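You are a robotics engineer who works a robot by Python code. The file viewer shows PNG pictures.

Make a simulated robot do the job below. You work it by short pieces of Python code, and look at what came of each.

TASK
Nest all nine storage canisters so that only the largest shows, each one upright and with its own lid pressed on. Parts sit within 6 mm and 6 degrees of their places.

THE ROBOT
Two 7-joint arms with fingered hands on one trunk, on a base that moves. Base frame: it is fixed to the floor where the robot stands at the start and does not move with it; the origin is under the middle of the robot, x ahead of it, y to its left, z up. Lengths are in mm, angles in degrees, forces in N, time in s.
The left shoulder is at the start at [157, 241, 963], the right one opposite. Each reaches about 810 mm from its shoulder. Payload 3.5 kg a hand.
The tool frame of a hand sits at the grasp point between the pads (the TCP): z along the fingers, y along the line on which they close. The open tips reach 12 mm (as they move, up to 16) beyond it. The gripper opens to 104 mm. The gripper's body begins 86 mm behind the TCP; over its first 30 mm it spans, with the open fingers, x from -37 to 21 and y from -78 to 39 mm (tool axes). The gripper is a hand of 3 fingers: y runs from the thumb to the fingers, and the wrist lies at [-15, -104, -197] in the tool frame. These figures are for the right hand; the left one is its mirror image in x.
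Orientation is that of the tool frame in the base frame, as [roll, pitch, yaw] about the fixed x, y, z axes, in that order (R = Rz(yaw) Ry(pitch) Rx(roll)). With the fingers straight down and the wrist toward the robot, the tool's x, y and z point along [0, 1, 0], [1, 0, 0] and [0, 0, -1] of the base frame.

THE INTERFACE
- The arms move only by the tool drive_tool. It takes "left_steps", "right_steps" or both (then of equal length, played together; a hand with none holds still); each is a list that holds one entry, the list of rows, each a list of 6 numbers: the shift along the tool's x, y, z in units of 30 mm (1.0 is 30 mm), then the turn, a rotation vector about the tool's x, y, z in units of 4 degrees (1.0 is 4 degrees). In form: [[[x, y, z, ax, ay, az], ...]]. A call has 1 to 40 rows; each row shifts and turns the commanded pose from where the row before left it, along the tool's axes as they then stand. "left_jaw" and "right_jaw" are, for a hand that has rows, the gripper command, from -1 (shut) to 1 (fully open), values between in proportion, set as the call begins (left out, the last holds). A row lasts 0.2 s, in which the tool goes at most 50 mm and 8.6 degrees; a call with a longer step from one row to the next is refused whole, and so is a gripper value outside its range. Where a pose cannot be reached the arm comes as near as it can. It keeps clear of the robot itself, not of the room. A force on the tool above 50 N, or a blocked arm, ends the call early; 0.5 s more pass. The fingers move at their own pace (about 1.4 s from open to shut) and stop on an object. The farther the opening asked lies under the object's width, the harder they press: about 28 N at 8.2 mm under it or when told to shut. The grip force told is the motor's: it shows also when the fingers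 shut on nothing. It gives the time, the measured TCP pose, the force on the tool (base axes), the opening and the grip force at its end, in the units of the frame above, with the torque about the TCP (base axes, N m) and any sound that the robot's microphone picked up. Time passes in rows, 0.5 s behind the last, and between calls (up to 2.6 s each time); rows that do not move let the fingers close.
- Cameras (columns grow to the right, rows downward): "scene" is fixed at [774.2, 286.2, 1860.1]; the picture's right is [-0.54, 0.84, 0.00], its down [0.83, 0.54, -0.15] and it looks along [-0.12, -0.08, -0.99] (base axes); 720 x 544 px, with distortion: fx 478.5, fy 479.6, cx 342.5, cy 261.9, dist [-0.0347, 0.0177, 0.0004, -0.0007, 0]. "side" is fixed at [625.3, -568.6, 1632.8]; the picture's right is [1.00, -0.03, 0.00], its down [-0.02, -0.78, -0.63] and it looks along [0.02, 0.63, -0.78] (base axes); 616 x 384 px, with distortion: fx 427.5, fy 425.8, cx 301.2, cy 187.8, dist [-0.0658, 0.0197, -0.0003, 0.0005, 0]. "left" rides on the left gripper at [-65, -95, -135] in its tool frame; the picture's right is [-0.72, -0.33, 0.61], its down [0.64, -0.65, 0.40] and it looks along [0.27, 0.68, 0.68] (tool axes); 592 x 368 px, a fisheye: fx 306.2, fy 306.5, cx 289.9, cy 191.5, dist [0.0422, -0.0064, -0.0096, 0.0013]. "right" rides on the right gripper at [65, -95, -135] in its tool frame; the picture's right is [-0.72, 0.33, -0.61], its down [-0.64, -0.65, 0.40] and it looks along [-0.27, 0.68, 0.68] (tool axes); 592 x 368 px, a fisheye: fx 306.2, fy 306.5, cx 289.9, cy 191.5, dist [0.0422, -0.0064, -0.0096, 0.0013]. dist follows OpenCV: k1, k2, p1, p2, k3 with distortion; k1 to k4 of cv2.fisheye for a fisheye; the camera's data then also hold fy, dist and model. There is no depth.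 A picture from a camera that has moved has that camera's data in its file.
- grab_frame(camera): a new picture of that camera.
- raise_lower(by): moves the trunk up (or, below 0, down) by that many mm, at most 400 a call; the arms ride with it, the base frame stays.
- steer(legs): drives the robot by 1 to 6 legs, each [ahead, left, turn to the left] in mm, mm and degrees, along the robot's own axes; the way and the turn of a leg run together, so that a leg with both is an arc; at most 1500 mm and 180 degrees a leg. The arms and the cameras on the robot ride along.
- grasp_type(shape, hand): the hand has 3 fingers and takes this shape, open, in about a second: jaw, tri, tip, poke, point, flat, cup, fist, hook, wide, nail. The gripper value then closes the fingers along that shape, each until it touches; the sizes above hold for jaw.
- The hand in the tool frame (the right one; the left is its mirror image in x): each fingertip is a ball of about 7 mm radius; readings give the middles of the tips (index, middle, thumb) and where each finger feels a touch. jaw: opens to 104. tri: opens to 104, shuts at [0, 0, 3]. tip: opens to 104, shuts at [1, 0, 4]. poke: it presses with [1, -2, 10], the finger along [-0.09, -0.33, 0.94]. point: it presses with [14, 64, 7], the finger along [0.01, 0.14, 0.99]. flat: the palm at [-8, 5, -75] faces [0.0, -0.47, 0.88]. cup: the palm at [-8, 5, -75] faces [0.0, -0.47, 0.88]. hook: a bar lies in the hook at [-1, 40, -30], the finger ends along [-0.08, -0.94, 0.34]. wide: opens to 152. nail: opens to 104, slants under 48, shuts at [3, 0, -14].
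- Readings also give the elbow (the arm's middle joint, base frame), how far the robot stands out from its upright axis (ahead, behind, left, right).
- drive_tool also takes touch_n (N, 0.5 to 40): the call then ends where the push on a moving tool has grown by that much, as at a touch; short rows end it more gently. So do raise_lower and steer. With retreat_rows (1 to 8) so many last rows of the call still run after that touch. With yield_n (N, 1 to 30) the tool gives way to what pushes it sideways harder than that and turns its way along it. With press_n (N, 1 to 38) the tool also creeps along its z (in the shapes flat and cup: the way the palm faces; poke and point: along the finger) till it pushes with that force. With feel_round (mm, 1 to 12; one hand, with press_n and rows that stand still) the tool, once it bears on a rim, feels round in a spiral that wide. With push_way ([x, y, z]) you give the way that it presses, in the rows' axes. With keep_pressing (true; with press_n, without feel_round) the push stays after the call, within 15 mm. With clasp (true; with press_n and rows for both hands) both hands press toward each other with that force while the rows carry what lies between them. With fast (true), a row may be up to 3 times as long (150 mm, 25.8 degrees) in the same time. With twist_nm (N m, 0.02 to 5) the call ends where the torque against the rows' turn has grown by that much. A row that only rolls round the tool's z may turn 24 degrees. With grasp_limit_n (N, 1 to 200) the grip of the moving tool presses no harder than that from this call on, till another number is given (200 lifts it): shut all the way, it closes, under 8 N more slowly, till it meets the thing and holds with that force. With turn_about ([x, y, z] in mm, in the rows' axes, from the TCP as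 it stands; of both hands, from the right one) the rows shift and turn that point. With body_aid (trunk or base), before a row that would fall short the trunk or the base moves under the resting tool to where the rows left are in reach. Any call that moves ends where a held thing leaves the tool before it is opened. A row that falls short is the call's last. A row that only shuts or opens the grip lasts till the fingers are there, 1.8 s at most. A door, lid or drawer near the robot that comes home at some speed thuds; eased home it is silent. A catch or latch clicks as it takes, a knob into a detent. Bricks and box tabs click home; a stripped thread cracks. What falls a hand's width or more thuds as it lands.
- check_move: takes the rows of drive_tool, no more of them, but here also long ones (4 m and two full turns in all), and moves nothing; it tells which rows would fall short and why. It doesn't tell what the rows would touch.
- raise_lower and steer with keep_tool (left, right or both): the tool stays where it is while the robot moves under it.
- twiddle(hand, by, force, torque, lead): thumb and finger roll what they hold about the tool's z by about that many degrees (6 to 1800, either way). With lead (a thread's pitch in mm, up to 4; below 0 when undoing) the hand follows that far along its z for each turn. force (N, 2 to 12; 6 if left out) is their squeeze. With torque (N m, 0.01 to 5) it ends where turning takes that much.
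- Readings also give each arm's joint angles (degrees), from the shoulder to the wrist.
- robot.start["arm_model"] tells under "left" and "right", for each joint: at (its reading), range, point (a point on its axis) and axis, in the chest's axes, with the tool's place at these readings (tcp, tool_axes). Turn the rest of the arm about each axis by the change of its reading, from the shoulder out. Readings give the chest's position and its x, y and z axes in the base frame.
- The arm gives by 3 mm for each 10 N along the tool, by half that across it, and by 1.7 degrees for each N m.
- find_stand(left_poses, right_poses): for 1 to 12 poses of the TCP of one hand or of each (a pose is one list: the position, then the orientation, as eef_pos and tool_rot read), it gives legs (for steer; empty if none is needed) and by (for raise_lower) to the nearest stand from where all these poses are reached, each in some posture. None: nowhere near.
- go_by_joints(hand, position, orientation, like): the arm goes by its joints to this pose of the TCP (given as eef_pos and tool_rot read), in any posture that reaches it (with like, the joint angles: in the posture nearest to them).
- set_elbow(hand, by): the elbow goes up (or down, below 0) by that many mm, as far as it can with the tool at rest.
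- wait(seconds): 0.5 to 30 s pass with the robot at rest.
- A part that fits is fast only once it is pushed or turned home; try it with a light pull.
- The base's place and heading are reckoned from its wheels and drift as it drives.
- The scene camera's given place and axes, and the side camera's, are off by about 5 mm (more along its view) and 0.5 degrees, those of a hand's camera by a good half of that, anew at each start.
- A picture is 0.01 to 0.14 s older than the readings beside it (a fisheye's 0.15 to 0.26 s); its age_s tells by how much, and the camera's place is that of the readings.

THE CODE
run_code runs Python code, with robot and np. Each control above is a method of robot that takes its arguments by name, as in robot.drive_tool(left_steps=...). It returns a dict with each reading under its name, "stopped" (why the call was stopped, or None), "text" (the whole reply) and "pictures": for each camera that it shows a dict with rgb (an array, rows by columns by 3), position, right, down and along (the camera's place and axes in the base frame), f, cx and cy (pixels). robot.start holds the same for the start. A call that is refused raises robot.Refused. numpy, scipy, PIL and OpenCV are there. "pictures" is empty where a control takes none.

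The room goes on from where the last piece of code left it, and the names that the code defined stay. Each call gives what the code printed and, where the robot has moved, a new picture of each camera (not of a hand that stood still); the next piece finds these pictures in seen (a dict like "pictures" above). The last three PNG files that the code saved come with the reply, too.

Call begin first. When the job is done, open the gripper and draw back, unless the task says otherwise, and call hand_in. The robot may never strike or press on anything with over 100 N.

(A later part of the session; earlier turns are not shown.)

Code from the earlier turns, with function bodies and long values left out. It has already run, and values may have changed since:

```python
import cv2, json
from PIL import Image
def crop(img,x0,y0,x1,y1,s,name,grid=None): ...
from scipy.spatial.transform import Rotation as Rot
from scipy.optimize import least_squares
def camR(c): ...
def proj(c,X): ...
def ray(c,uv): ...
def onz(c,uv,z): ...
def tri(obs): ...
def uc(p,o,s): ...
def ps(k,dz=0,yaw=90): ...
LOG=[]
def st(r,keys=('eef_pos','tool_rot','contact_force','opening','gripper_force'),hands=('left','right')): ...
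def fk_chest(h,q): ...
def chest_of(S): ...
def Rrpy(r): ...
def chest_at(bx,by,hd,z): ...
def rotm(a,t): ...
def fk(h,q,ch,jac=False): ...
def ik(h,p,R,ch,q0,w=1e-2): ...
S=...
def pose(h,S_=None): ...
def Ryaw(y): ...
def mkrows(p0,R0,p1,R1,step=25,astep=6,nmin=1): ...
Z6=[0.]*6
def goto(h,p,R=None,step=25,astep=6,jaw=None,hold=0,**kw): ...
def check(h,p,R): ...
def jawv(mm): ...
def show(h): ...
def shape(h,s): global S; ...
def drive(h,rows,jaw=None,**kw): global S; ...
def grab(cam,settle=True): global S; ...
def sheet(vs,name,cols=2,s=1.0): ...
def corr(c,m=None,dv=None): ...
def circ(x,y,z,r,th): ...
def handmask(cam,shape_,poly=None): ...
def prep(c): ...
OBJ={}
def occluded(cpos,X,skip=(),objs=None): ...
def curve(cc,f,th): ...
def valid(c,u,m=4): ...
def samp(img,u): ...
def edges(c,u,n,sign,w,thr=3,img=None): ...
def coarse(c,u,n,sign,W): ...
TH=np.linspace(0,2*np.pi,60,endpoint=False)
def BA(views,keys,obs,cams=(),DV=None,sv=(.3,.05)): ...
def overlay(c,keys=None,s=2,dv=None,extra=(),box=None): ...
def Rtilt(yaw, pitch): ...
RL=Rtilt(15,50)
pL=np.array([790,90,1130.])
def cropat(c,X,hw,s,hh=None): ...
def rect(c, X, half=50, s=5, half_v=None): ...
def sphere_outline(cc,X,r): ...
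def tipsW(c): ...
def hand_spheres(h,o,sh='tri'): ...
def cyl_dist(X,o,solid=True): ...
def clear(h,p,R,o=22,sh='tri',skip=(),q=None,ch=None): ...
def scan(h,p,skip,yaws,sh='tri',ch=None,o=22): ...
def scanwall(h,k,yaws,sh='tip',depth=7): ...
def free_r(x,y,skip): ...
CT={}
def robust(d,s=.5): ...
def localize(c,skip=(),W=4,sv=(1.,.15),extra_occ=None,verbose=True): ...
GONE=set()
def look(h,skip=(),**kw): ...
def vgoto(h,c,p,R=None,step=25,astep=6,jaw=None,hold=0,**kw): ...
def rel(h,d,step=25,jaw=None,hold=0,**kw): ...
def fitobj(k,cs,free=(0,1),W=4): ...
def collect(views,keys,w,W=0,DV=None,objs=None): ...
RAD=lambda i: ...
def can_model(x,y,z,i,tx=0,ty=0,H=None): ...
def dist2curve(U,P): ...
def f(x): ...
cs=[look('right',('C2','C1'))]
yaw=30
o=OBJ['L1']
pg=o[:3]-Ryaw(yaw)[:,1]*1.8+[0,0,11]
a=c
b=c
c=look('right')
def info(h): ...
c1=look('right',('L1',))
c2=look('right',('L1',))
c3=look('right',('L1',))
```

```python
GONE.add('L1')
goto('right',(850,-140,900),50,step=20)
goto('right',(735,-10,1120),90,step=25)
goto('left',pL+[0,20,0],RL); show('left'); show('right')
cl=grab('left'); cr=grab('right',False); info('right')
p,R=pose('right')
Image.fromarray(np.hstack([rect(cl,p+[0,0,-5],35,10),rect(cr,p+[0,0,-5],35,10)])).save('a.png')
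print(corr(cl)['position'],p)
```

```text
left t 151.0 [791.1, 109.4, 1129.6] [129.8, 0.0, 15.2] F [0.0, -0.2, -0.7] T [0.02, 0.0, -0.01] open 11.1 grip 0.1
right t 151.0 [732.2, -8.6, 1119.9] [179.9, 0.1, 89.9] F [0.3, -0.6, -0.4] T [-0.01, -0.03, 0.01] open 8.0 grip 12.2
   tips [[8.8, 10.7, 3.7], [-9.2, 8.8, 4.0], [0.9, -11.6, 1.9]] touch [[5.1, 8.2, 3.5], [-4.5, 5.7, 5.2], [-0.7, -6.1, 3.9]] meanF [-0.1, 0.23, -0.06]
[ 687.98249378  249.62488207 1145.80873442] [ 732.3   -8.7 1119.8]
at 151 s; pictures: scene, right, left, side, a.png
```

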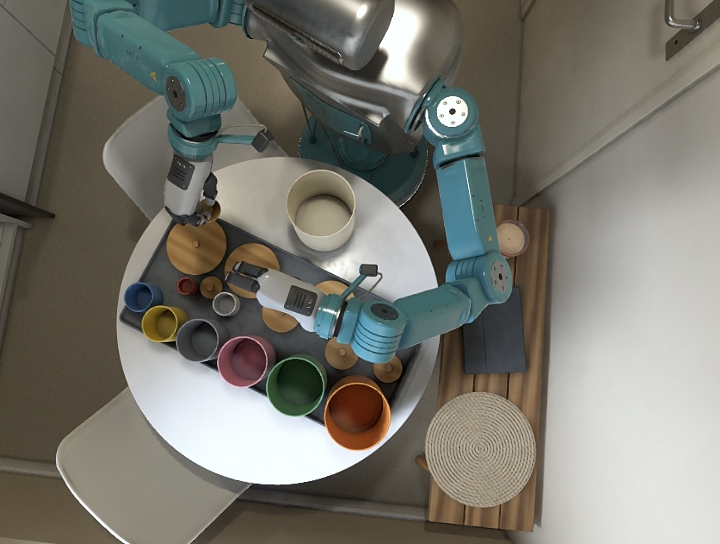

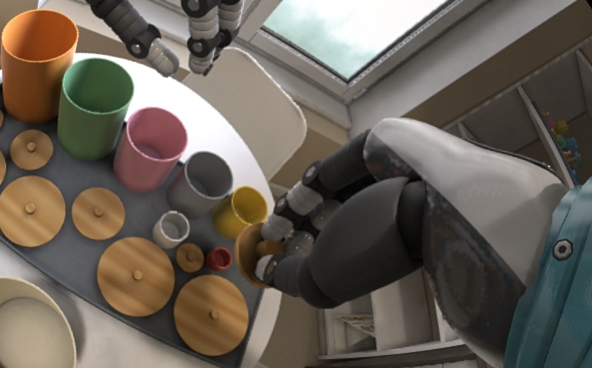

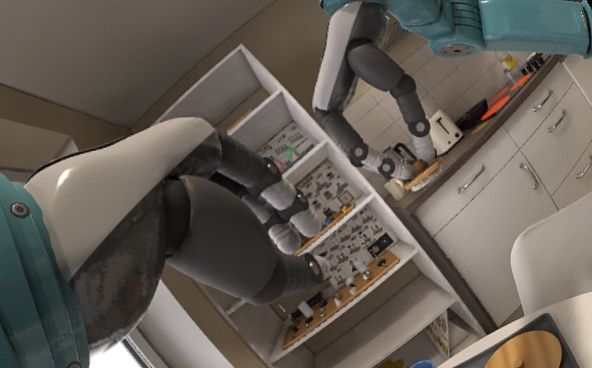

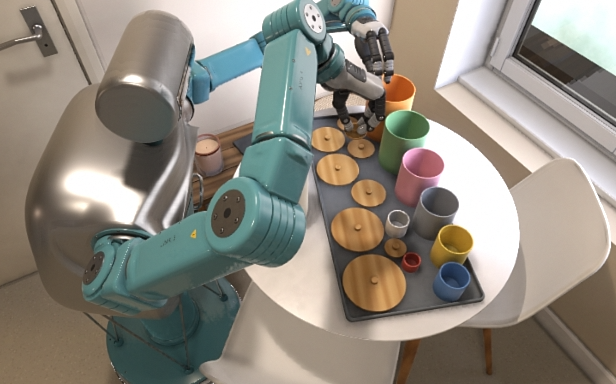

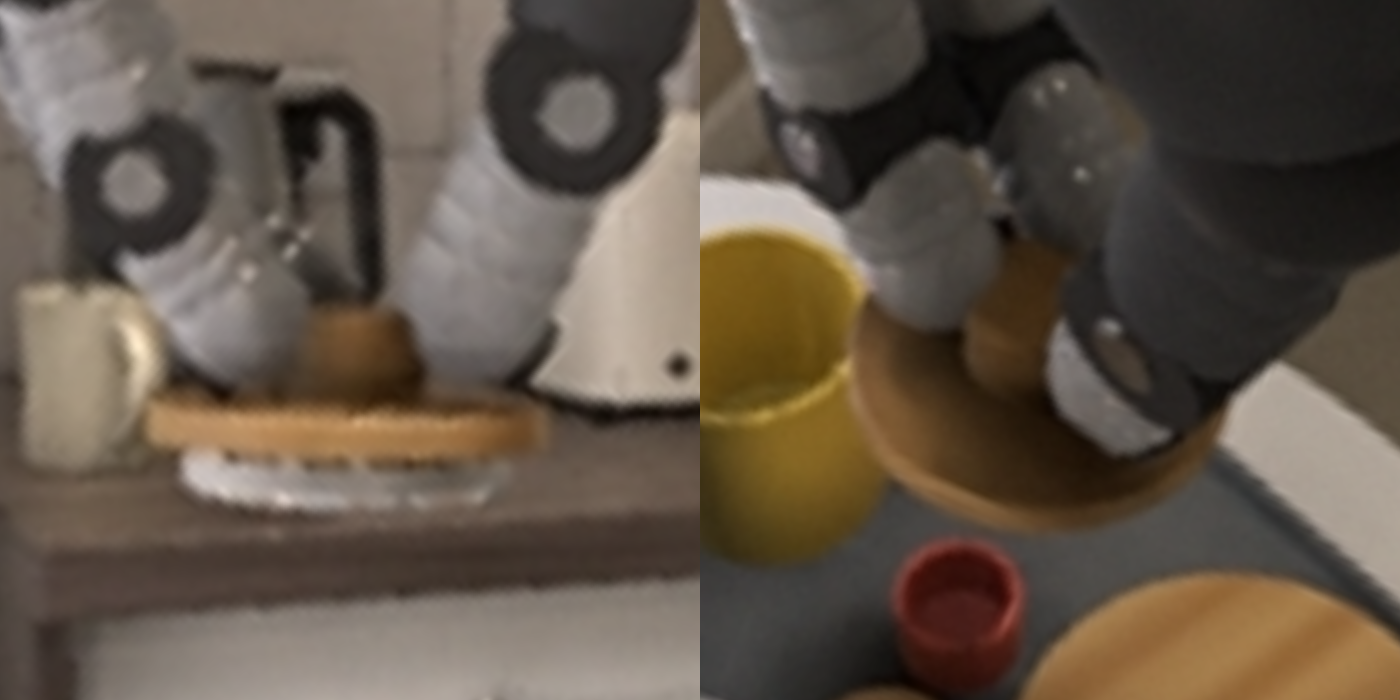

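```python
HC={'right':[(592,185),(560,170),(470,130),(385,116),(364,130),(360,140),(306,164),(301,178),(275,203),(261,224),(262,236),(270,242),(270,254),(257,258),(254,272),(268,284),(298,300),(325,310),(380,292),(425,270),(434,310),(490,368),(592,368)]}
HC['left']=[(586-x if x<592 else 0,y) for x,y in HC['right']]
FL=4.0
def wood(c):
    if 'wood' not in c:
        f=c['rgb'].astype(float); c['wood']=f[...,0]-f[...,2]
    return c['wood']
def toolcam(c):
    d=dict(c); d['position']=CT[c['cam']][0]; d['right'],d['down'],d['along']=CT[c['cam']][1]; return d
def lidpts(x,i,th,dz):
    # tool frame; x=(x,y,z of the top face, tilt x, tilt y); dz down from the top face
    R=cv2.Rodrigues(np.radians([x[3],x[4],0.]))[0]
    return x[:3]+np.stack([RAD(i)*np.cos(th),RAD(i)*np.sin(th),dz+0*th],1)@R.T
def fit_held(c,i,x0,sig=(5,5,.3,1,1),img=None,ws=(5,2,1.2),thr=2.5,verbose=True):
    prep(c); tc=toolcam(c); m=dict(c); m['mask']=handmask(c['cam'],c['rgb'].shape,HC[c['cam']]); x=np.array(x0,float); x0=x.copy()
    img=wood(c) if img is None else img; th0=np.linspace(0,2*np.pi,120,endpoint=False)
    for w in ws:
        X=lidpts(x,i,th0,0); near=((X-x[:3])[:,:2]*(tc['position']-X)[:,:2]).sum(1)>0; dz=np.where(near,FL,0.)
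        u,n=curve(tc,lambda th:lidpts(x,i,th,dz),th0); ok=valid(m,u)
        e,g=edges(c,u[ok],n[ok],-1,w,thr,img); th,dz,e,n=th0[ok][g],dz[ok][g],e[g],n[ok][g]
        s=least_squares(lambda y:np.r_[robust(((proj(tc,lidpts(y,i,th,dz))-e)*n).sum(1)),(y-x0)/np.array(sig)],x); x=s.x
    if verbose: print('  held',x.round(2),'n',len(e),'of',ok.sum(),'med',np.median(np.abs(s.fun[:-5])).round(2))
    c['held_e']=e; return x
def draw_held(c,i,x,s=6,hw=None,extra=()):
    tc=toolcam(c); hw=hw or RAD(i)*1.9+18; u0=proj(tc,x[:3])[0]
    M=np.array([[s,0,hw*s-u0[0]*s],[0,s,hw*s-u0[1]*s]]); im=cv2.warpAffine(c['rgb'],M,(int(2*hw*s),int(2*hw*s)),flags=cv2.INTER_CUBIC)
    def dots(U,col):
        for u in U: cv2.circle(im,tuple(np.round((M@[u[0],u[1],1])*4).astype(int).tolist()),5,col,-1,cv2.LINE_AA,2)
    dots(proj(tc,lidpts(x,i,TH,0)),(0,255,255)); dots(proj(tc,lidpts(x,i,TH,FL)),(0,255,0))
    if 'held_e' in c: dots(c['held_e'][::2],(255,0,0))
    for X in extra: dots(proj(c['cc'],X),(255,0,255))
    return im
x0=np.array([0,.5,757.05-747.25,0,0])
xs=[fit_held(x,1,x0) for x in (c1,c2,c3)]
for x in (c1,c2,c3): fit_held(x,1,x0,sig=(5,5,3,10,10))
sheet([draw_held(a,1,b,4.5) for a,b in zip((c1,c2,c3),xs)],'a.png',3)
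```

```text
held [ 0.49  2.33  9.76 -0.15  0.21] n 57 of 57 med 0.26
  held [ 0.64  2.21  9.77 -0.15  0.23] n 58 of 58 med 0.2
  held [0.32 1.83 9.77 0.05 0.12] n 58 of 58 med 0.12
  held [ 0.78  1.8   8.61 -1.03  0.22] n 56 of 57 med 0.19
  held [ 0.67  2.11  9.51 -1.15  1.29] n 57 of 57 med 0.21
  held [ 0.64  1.35  8.76 -0.12  0.18] n 57 of 58 med 0.1
at 151 s; pictures: a.png
```

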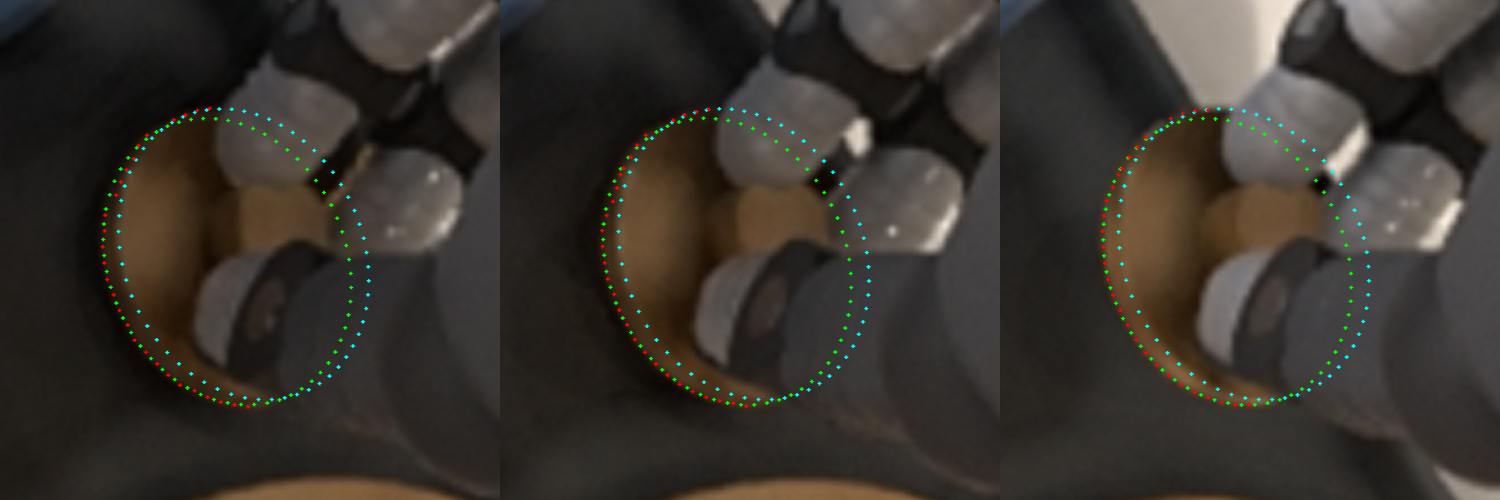

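```python
goto('right',(790,-90,1000),70)
goto('left',(740,330,1100),90)
HELD=xs[2].copy(); yaw=30
def tcp_for(k,zlid,R,held=None):
    held=HELD if held is None else held
    R=Ryaw(R) if np.isscalar(R) else R
    return np.r_[OBJ[k][:2],zlid]-R@held[:3]
o=OBJ['C1']
goto('right',tcp_for('C1',o[2]+FL+70,yaw),yaw); c=look('right')
vgoto('right',c,tcp_for('C1',o[2]+FL+35,yaw),yaw,step=12); c=look('right'); a=c
x=fit_held(c,1,HELD); fitobj('C1',[c])
vgoto('right',c,tcp_for('C1',o[2]+FL+14,yaw),yaw,step=7); c=look('right',('C1',))
def lidW(c,x=None): x=HELD if x is None else x; return c['vis'][0]+c['vis'][1]@x[:3]
print('lid',lidW(c),'target',o[:3])
sheet([draw_held(a,1,HELD,5,70,extra=[circ(*o[:3],RAD(1),TH)]),draw_held(c,1,HELD,5,70,extra=[circ(*o[:3],RAD(1),TH)])],'a.png')
```

```text
loc ['C1', 'C2', 'C3', 'C4', 'C5', 'L2', 'L9'] med 0.25 dv [ 0.25 -0.55 -0.19  0.14 -0.19  0.01] tcp [889.2 -80.5 850.4] [179.9   0.   29.8] read [888.1 -82.1 850.2]
  loc ['C1', 'C2', 'C3', 'C4', 'C5', 'L2', 'L9'] med 0.28 dv [-1.   -0.72  0.03  0.03 -0.13  0.03] tcp [889.1 -78.5 817. ] [179.9   0.   29.9] read [888.8 -78.8 816. ]
  held [ 0.9   1.12  9.73 -0.2   0.63] n 50 of 59 med 0.22
  fit C1 [890.41 -79.79 768.1   17.08  19.76] was [890.4  -79.85 768.1 ] n 51 med 0.2
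  loc ['C2', 'C3', 'C4', 'C5', 'L2', 'L9'] med 0.27 dv [-0.05  0.38  0.27 -0.   -0.11  0.03] tcp [890.7 -77.5 797.3] [180.    0.1  30.4] read [890.1 -77.8 797.5]
lid [891.88737486 -78.94327387 787.52738277] target [890.40437342 -79.8501111  768.09839861]
at 163 s; pictures: scene, right, left, side, a.png
```

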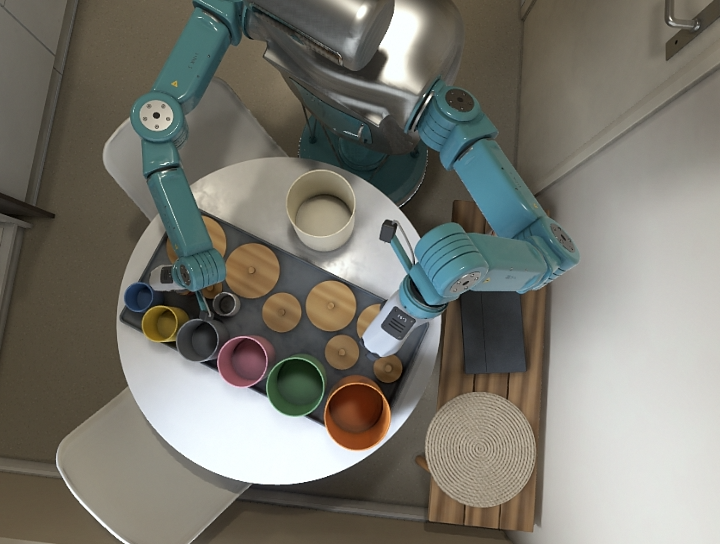

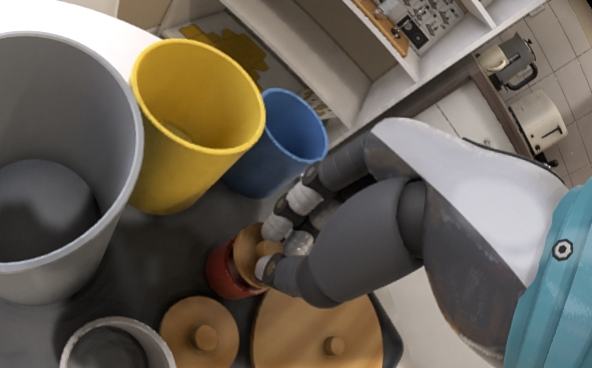

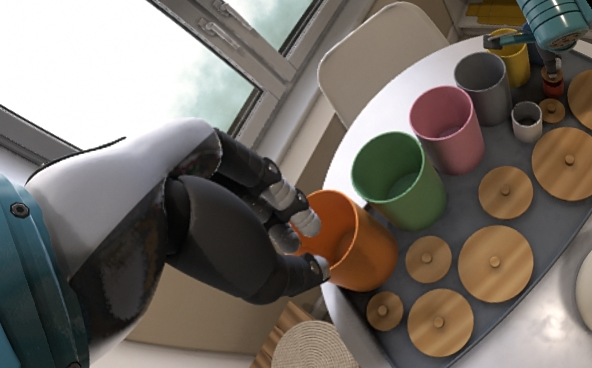

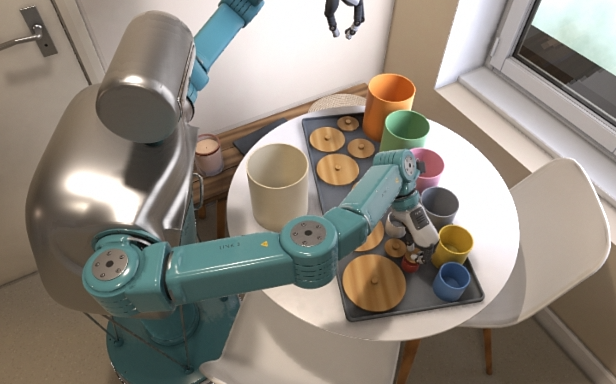

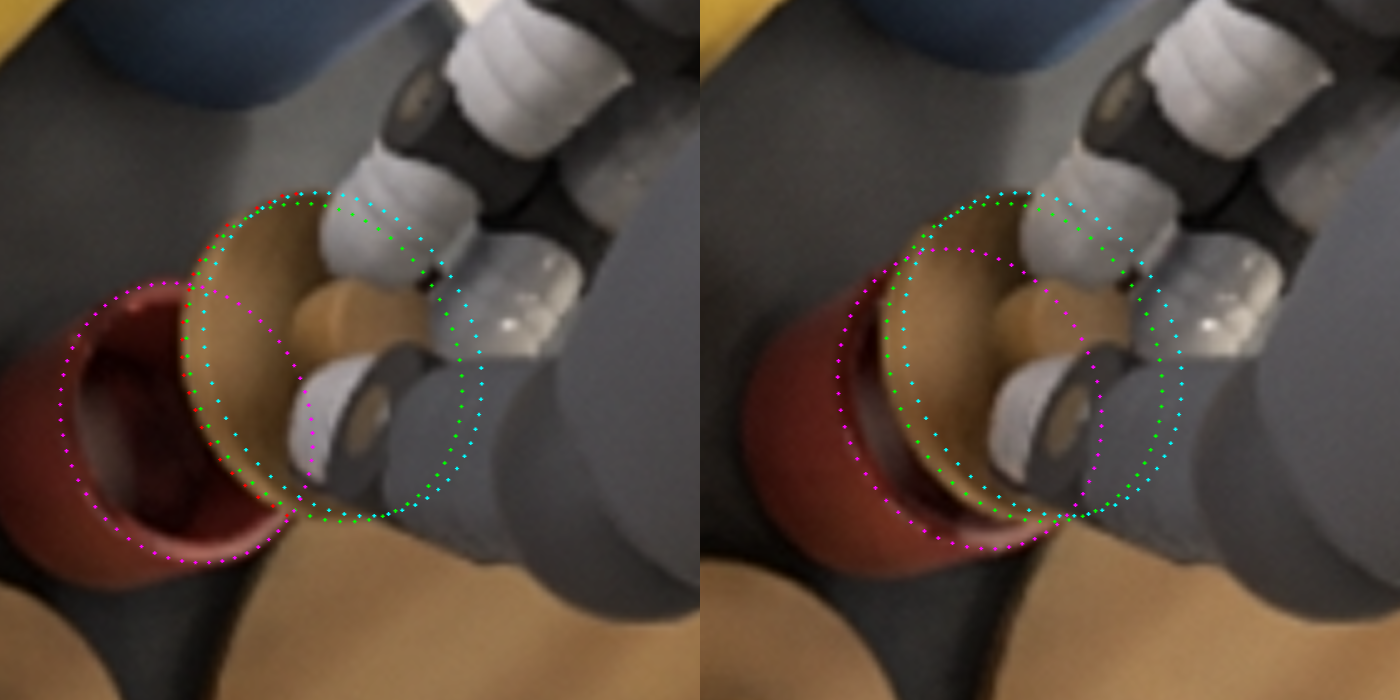

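```python
HELD=np.array([.7,1.5,9.8,0,0])
def servo(h,c,k,zlid,R,skip,tol=.6,n=4,step=4):
    for it in range(n):
        vgoto(h,c,tcp_for(k,zlid,R),R,step=step,touch_n=3); stp=S['stopped']
        c=look(h,skip,verbose=False); e=lidW(c)-np.r_[OBJ[k][:2],zlid]
        print('  err',e.round(2),'rot',Rot.from_matrix(c['vis'][1]).as_euler('xyz',degrees=True).round(2),'F',S[h+'_mean force'])
        if stp or (np.hypot(*e[:2])<tol and abs(e[2])<1.5): break
    return c
c=servo('right',c,'C1',o[2]+FL+7,yaw,('C1',)); a=c
vgoto('right',c,tcp_for('C1',o[2]+FL-1.5,yaw),yaw,step=.7,touch_n=2); show('right'); c=look('right',('C1',)); info('right')
print('lid',lidW(c)-o[:3])
sheet([draw_held(x,1,HELD,5,70,extra=[circ(*o[:3],RAD(1),TH)]) for x in (a,c)],'a.png')
```

```text
err [-1.13 -0.15 -0.84] rot [179.94   0.03  29.88] F [-0.16, 0.15, -0.03]
  err [ 0.27 -0.47 -0.75] rot [179.97   0.04  29.89] F [-0.25, 0.27, -0.19]
   !! stopped in row 12 (right hand): the force on the tool changed by as much as was asked; the commanded pose now lies on the row's line, as far along as the tool got ["stopped in row 12 (right hand): the force on the tool changed by as much as was asked; the commanded pose now lies on the row's line, as far along as the tool got"]
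right t 168.0 [888.0, -80.1, 783.2] [-179.9, 0.0, 30.0] F [0.6, -0.2, 0.8] T [0.0, 0.02, 0.0] open 7.2 grip 12.1
  loc ['C2', 'C3', 'C4', 'C5', 'L2', 'L9'] med 0.27 dv [-0.83  0.18 -0.07  0.03 -0.15  0.07] tcp [888.9 -78.8 783.3] [180.    0.   29.9] read [888.1 -80.3 783.2]
   tips [[8.9, 11.5, 4.4], [-8.7, 8.8, 2.8], [0.4, -10.3, 2.8]] touch [[6.1, 6.8, 4.0], [-4.7, 7.1, 7.2], [0.3, -6.1, 3.5]] meanF [0.08, 0.03, 1.32]
lid [-0.19778529  0.06763083  5.4082643 ]
at 168 s; pictures: scene, right, side, a.png
```

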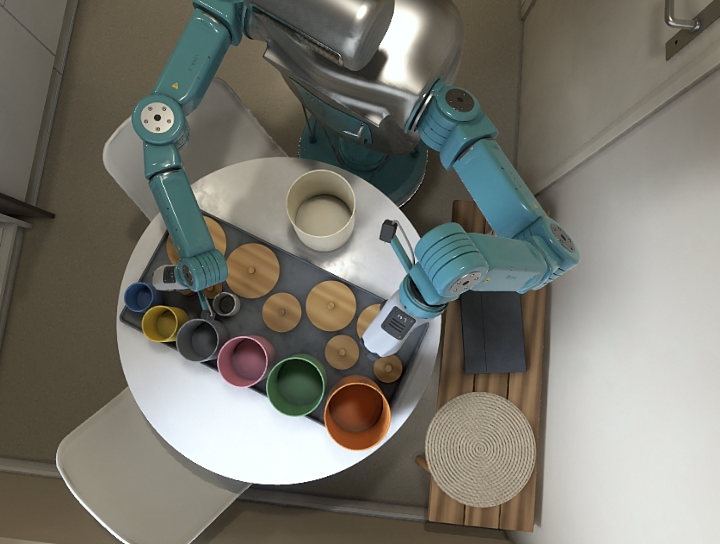

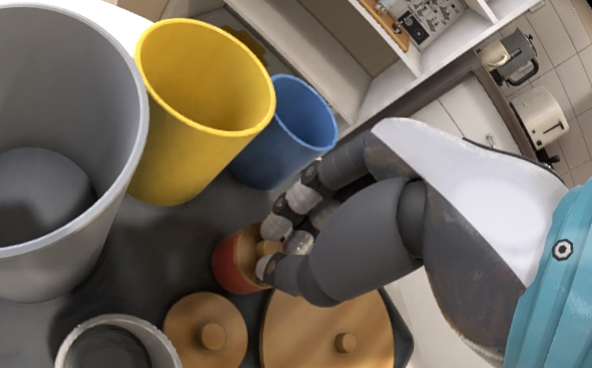

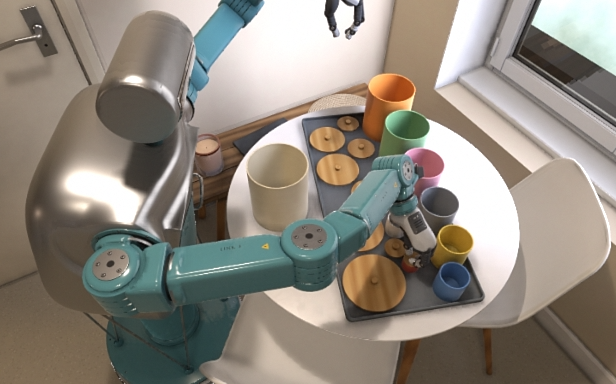

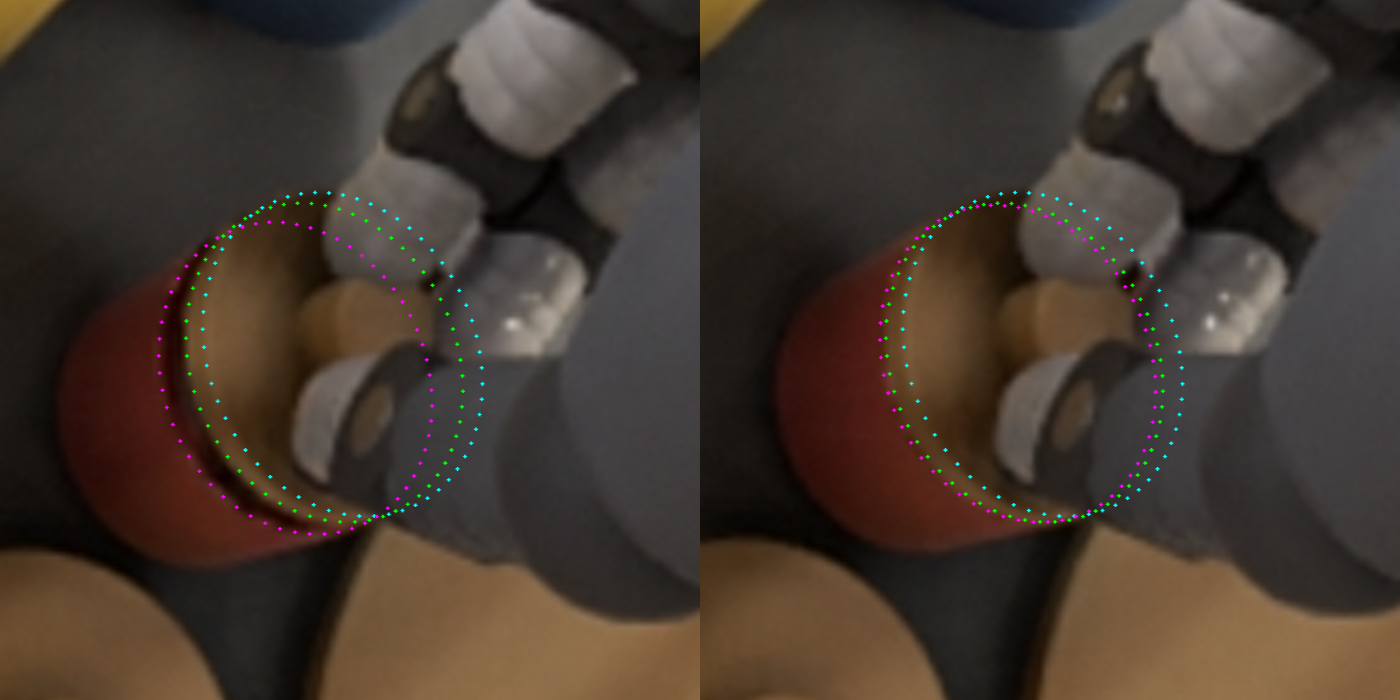

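```python
drive('right',[Z6]*10,press_n=15); show('right'); info('right'); print(S['text'].split('\n')[0:3])
c=look('right',('C1',)); show('right'); print('lid',lidW(c)-o[:3])
Image.fromarray(draw_held(c,1,HELD,6,70,extra=[circ(*o[:3],RAD(1),TH)])).save('a.png')
```

```text
!! None ['heard: snap']
right t 170.8 [888.8, -79.7, 781.8] [179.8, -0.3, 29.7] F [0.2, 0.4, 13.6] T [0.04, 0.01, -0.02] open 8.1 grip 12.0
   tips [[8.4, 10.8, 3.9], [-8.7, 8.8, 2.8], [0.4, -10.3, 2.8]] touch [[4.8, 9.2, 5.9], [-5.4, 5.8, 4.7], [0.9, -8.7, 6.6]] meanF [-0.42, 0.21, 13.18]
['t: 170.8', 'left_eef_pos: [739.2, 329.8, 1102.5]', 'left_tool_rot: [179.6, -0.4, 89.7]']
  loc ['C2', 'C3', 'C4', 'C5', 'L2', 'L9'] med 0.29 dv [-0.66  0.08 -0.78 -0.06 -0.11  0.  ] tcp [889.8 -78.9 781.6] [179.8  -0.3  29.8] read [888.8 -79.7 781.8]
right t 171.3 [888.8, -79.7, 781.8] [179.8, -0.3, 29.7] F [0.9, 0.7, 15.2] T [0.04, -0.01, -0.05] open 8.1 grip 11.8
lid [ 0.79280856 -0.02911031  3.69243806]
at 171 s; pictures: scene, side, a.png
```

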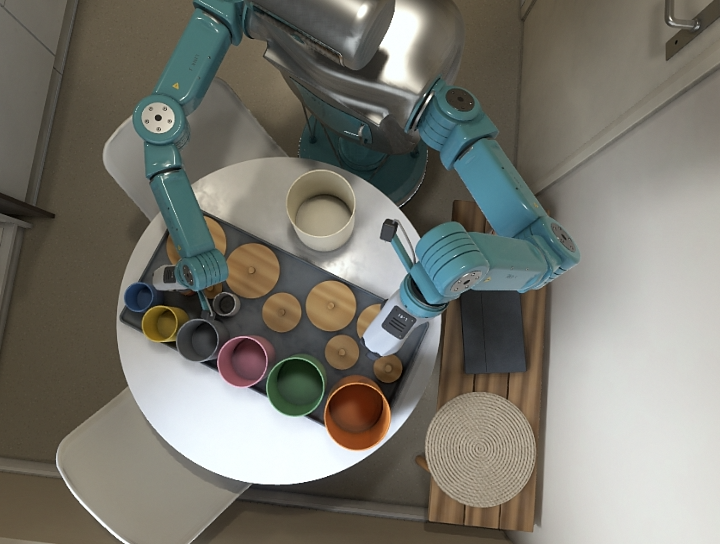

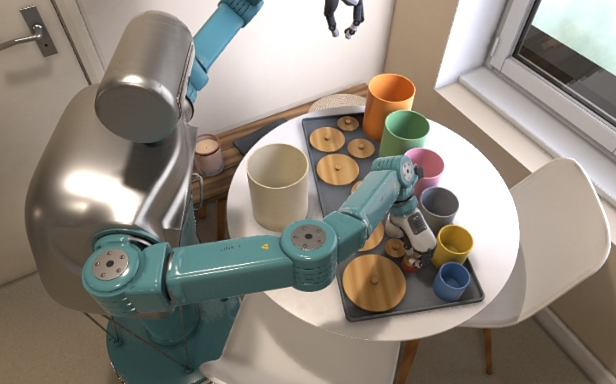

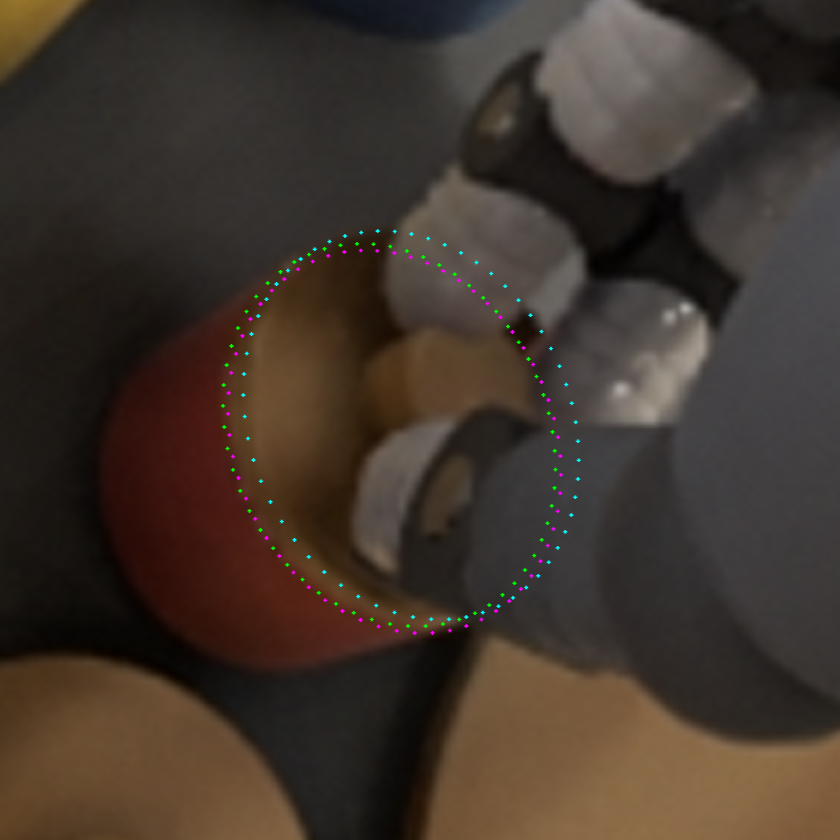

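```python
rel('right',(0,0,10),step=2); show('right'); a=look('right',('C1',))
GONE.add('C1')
rel('right',(0,0,60),step=10); b=look('right'); x=fit_held(b,1,HELD)
def canT(x,i):
    H=28.6+17.75*(i-1); return lidpts(x,i,TH,FL+H)
def toW(c,X): return c['vis'][0]+X@c['vis'][1].T
sheet([draw_held(v,1,HELD,5,70,extra=[toW(v,canT(HELD,1))]) for v in (a,b)],'a.png')
o=OBJ['C2']
for y in (145,160,170): print(y,scan('right',np.r_[o[:2],786],('C2','C1'),[y]))
print(check('right',np.r_[o[:2],855],160))
```

```text
right t 172.6 [888.0, -79.6, 783.6] [-179.9, -0.1, 29.9] F [0.4, -0.1, -0.3] T [-0.04, 0.0, -0.02] open 7.8 grip 12.6
  loc ['C2', 'C3', 'C4', 'C5', 'L2', 'L9'] med 0.26 dv [ 0.41  0.54 -1.3  -0.01 -0.16  0.07] tcp [889.3 -79.1 783.7] [179.9   0.   29.8] read [888.2 -79.8 783.9]
  loc ['C2', 'C3', 'C4', 'C5', 'L2', 'L9'] med 0.26 dv [-0.09 -0.45 -0.12  0.04 -0.12 -0.07] tcp [889.1 -80.3 843.6] [180.    0.1  29.8] read [889.  -79.9 842.1]
  held [ 1.15  1.52  9.8  -0.   -0.  ] n 2 of 59 med 0.43
145 145:9C5
160 160:17C5
170 170:24C5
every row is in reach
right fingertips at the last pose, as now bent (base frame): [[868.0, 32.0, 854.0], [883.0, 25.0, 855.0], [872.0, 21.0, 856.0]]
at 175 s; pictures: scene, right, side, a.png
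```

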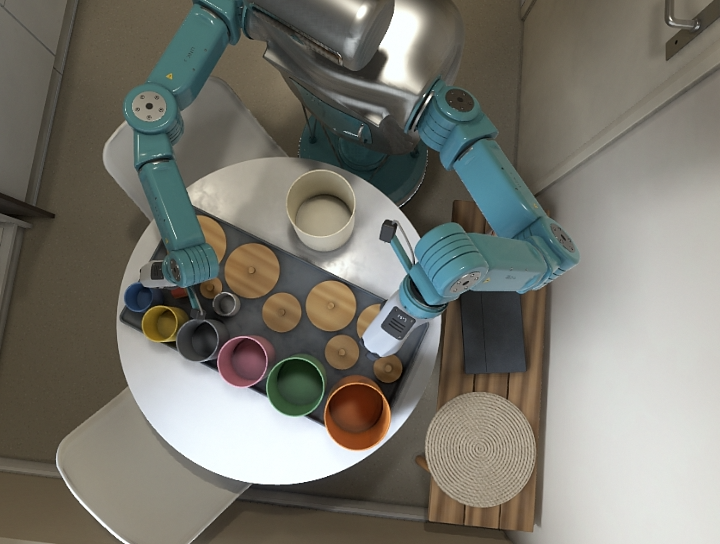

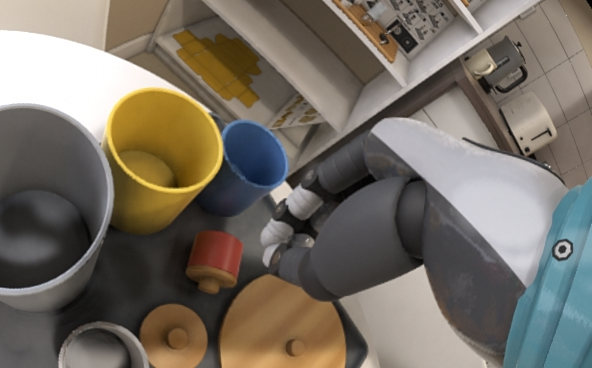

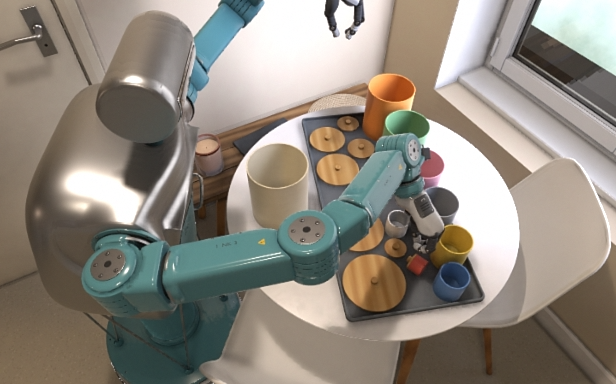

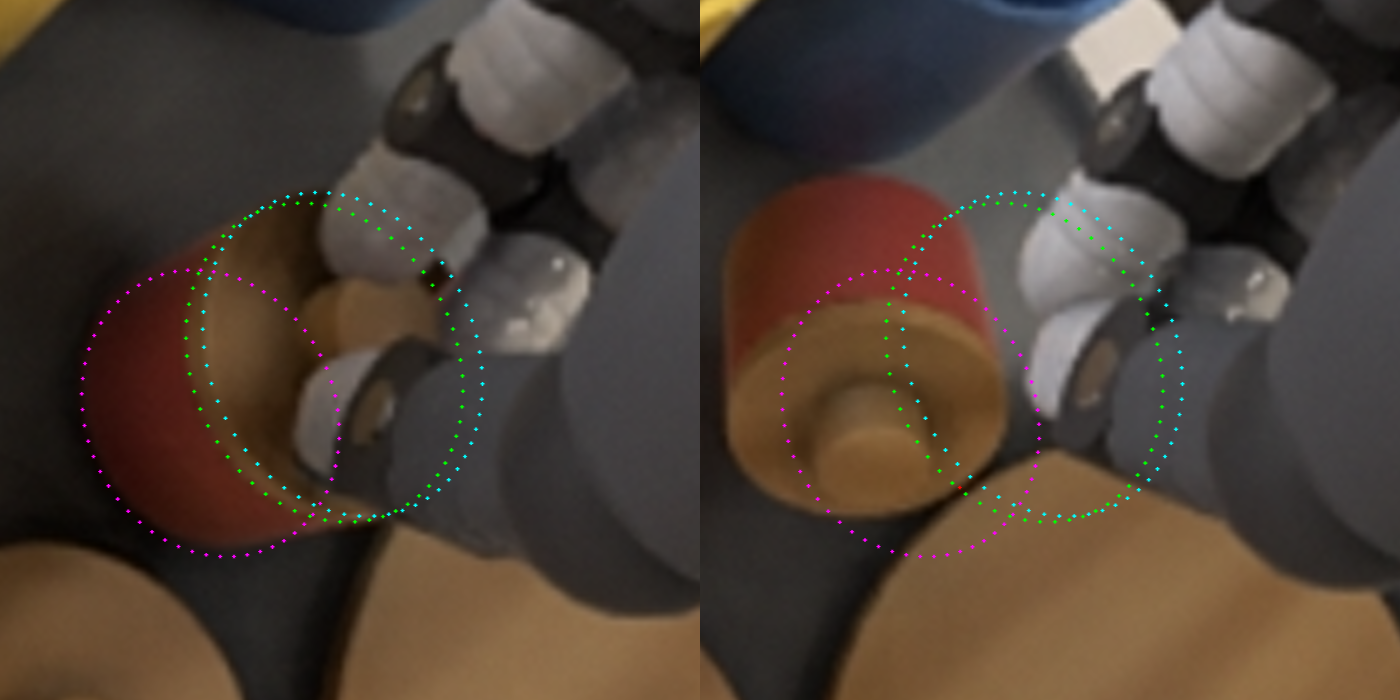

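```python
for l in LOG[-4:]:
    print(l['t'],l['right_eef_pos'],l['right_opening'],l['right_gripper_force'],l['right_fingertips'],l.get('right_touch'),l['right_contact_force'],l['stopped'])
print(S['text'])
c=look('right'); s1=grab('side',False); s2=grab('scene',False)
Image.fromarray(np.hstack([cropat(b,[900,-90,759],60,4),cropat(c,[900,-90,759],60,4)])).save('a.png')
Image.fromarray(np.hstack([cropat(s1,[900,-90,759],40,8),cropat(s2,[900,-90,759],40,8)])).save('b.png')
```

```text
168.0 [888.0, -80.1, 783.2] 7.2 12.1 [[8.9, 11.7, 2.8], [-8.7, 8.8, 2.8], [0.4, -10.3, 2.8]] [[6.9, 6.8, 4.6], [-4.9, 6.0, 7.4], [0.3, -7.0, 3.6]] [0.6, -0.2, 0.8] stopped in row 12 (right hand): the force on the tool changed by as much as was asked; the commanded pose now lies on the row's line, as far along as the tool got
170.8 [888.8, -79.7, 781.8] 8.1 12.0 [[8.4, 10.8, 3.9], [-8.7, 8.8, 2.8], [0.4, -10.3, 2.8]] [[4.8, 9.2, 5.9], [-5.4, 5.8, 4.7], [0.9, -8.7, 6.6]] [0.2, 0.4, 13.6] None
172.6 [888.0, -79.6, 783.6] 7.8 12.6 [[8.4, 10.8, 3.9], [-9.0, 8.7, 5.0], [0.4, -10.3, 2.8]] [[6.2, 8.2, 3.4], [-5.4, 6.1, 5.4], [-0.7, -6.2, 5.2]] [0.4, -0.1, -0.3] None
174.6 [888.9, -80.0, 842.0] 7.3 11.4 [[7.8, 9.3, 2.6], [-9.0, 8.7, 5.0], [-0.8, -11.0, 2.9]] [[5.1, 7.4, 4.0], [-5.0, 6.5, 6.6], [-0.1, -6.9, 4.2]] [0.3, 0.2, 0.5] None
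t: 175.1
left_eef_pos: [740.5, 329.9, 1100.8]
left_tool_rot: [179.6, -0.4, 89.7]
left_contact_force: [-0.1, 0.6, -0.4]
left_mean force: [-0.14, 0.05, -0.09]
left_ft_torque: [-0.02, -0.04, -0.02]
left_opening: 11.1
left_gripper_force: 0.1
left_shape: tri
left_fingertips: [[-9.4, 13.1, 4.4], [9.0, 13.0, 4.4], [0.1, -13.3, 3.3]]
left_joint angles: [131.2, 59.6, -61.9, 99.2, 84.9, -106.4, 36.2]
left_elbow: [494.4, 482.1, 1097.9]
right_eef_pos: [889.0, -79.9, 842.1]
right_tool_rot: [-180.0, -0.2, 29.9]
right_contact_force: [-0.4, -0.1, -0.3]
right_mean force: [-0.1, -0.11, -0.01]
right_ft_torque: [0.01, -0.02, 0.02]
right_opening: 5.4
right_gripper_force: 0.2
right_shape: tri
right_fingertips: [[6.6, 5.8, 2.1], [-8.6, 4.8, 2.2], [0.1, -2.7, 0.1]]
right_joint angles: [114.7, -0.9, -97.2, 55.4, 65.6, -103.3, 112.9]
right_elbow: [643.8, -213.8, 1048.7]
trunk travel left (down, up): [-119.0, 635.0]
robot x, y, heading: [211.1, -7.9, 0.5]
stands out: [716.0, 240.0, 561.0, 294.0]
chest position: [323.8, -7.8, 1024.4]
chest axes: [[0.9487, 0.0056, -0.3162], [-0.0059, 1.0, 0.0], [0.3162, 0.0019, 0.9487]]
  loc ['C2', 'C3', 'C4', 'C5', 'L2', 'L9'] med 0.28 dv [-0.13 -0.6  -0.04  0.05 -0.12 -0.07] tcp [889.2 -80.2 843.5] [180.    0.1  29.9] read [888.9 -79.8 842. ]
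at 176 s; pictures: scene, right, side, a.png, b.png
```

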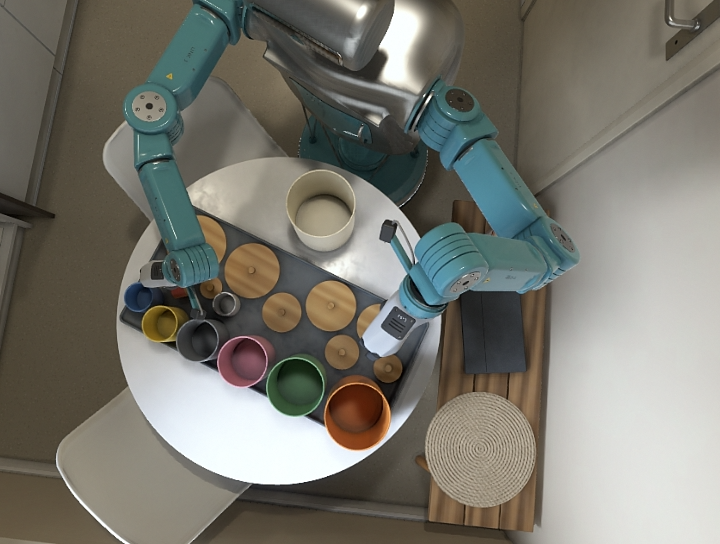

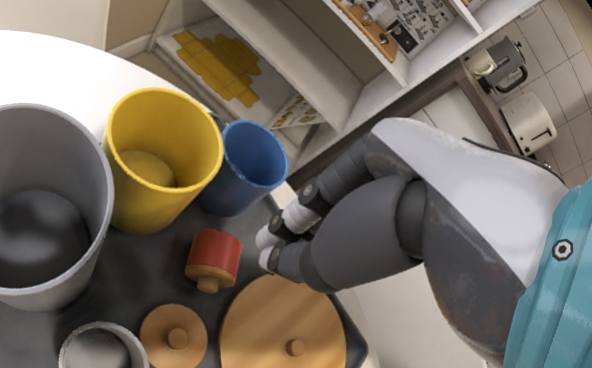

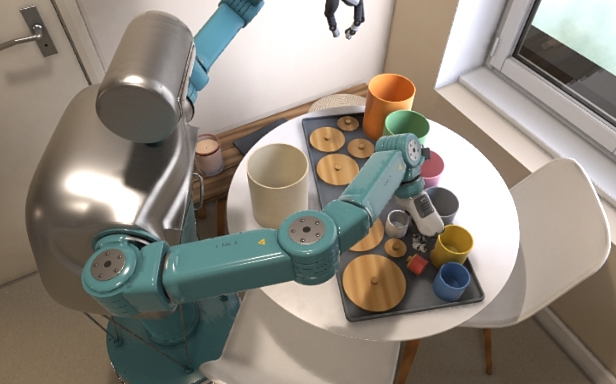

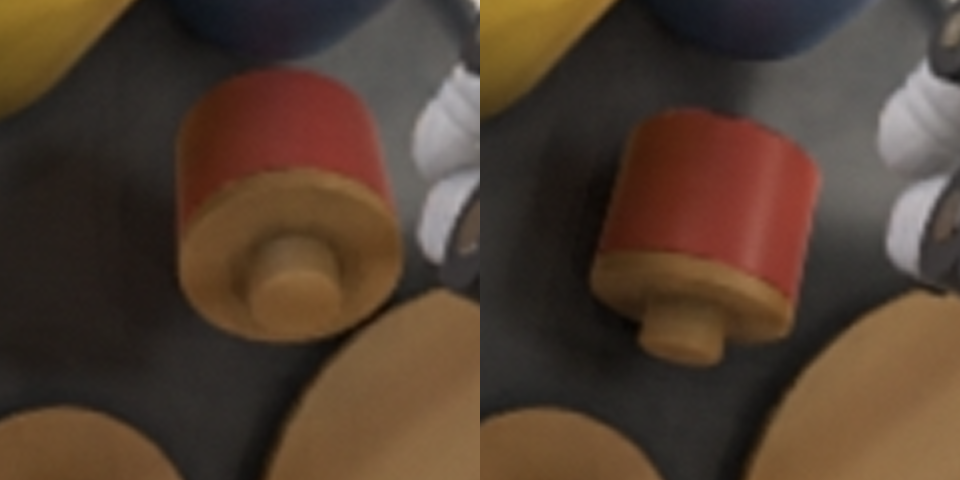

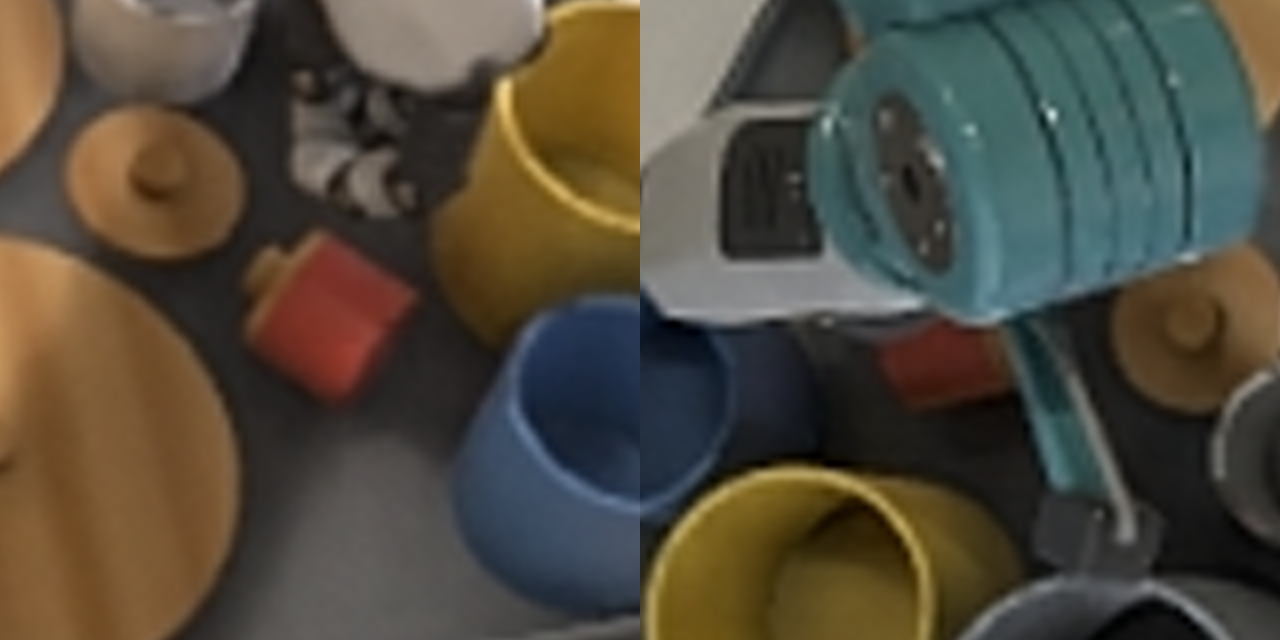

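```python
def wait(s):
    global S
    S=robot.wait(seconds=s)
    extra=[l for l in S['text'].split('\n') if not any(l.startswith(x) for x in ('t:','left_','right_','trunk travel','robot x','stands out','chest ','right joints allow','left joints allow'))]
    if S['stopped'] or extra: print('   !!(wait)',S['stopped'],extra)
    return S
def grab(cam,settle=True):
    if settle: wait(0.5)
    r=robot.grab_frame(camera=cam); c=dict(r['pictures'][cam]); c['cam']=cam
    if cam in('left','right'): c['tcp']=pose(cam); c['tips']=np.array(S[cam+'_fingertips'])
    c['base']=S['robot x, y, heading']
    return c
wait(2); ca=look('right')
goto('right',(870,-170,850),100,jaw=jawv(50)); cb=look('right')
def lying(x):
    a=np.array([np.cos(np.radians(x[2])),np.sin(np.radians(x[2])),0]); b=np.cross([0,0,1.],a); c0=np.array([x[0],x[1],759.1])
    ring=lambda s,r:c0+a*s+r*(np.cos(TH)[:,None]*b+np.sin(TH)[:,None]*np.array([0,0,1.]))
    return [ring(0,19.8),ring(-4,19.8),ring(-32.6,19.8),ring(9,7.3)]
u0=proj(corr(c),[900,-90,759])[0]; kn=u0+(np.array([683-480,350])-240)/4; bt=u0+(np.array([738-480,142])-240)/4
K=onz(ca['cc'],kn,759.1)[0]; B=onz(ca['cc'],bt,759.1)[0]; print(K,B,np.linalg.norm(K-B))
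ang=np.degrees(np.arctan2(*(K-B)[1::-1])); xl=np.r_[(K+(B-K)*9/41.6)[:2],ang]; print(xl)
def showly(xl):
    ims=[]
    for v in (ca,cb):
        u=proj(v['cc'],np.r_[xl[:2],759])[0].round().astype(int); ims.append(overlay(v,[],6,dv=v['dv'],extra=lying(xl),box=(u[0]-55,u[1]-55,u[0]+55,u[1]+55)))
    sheet(ims,'a.png')
showly(xl)
```

```text
loc ['C2', 'C3', 'C4', 'C5', 'L2', 'L9'] med 0.29 dv [-0.11 -0.54 -0.14  0.05 -0.11 -0.06] tcp [889.2 -80.3 843.5] [180.    0.1  29.9] read [889.  -79.9 841.9]
  loc ['C2', 'C3', 'C4', 'C5', 'L2', 'L5', 'L8', 'L9'] med 0.12 dv [ 0.35 -0.21 -0.28  0.03  0.04  0.01] tcp [ 869.8 -169.8  850.8] [-179.9   -0.1  100.2] read [ 870.4 -170.4  850.7]
[884.48155067 -72.14688187 759.1       ] [ 916.86708299 -104.59017393  759.1       ] 45.840919533003294
[891.48803602 -79.16586332 134.9489519 ]
at 182 s; pictures: scene, right, side, a.png
```

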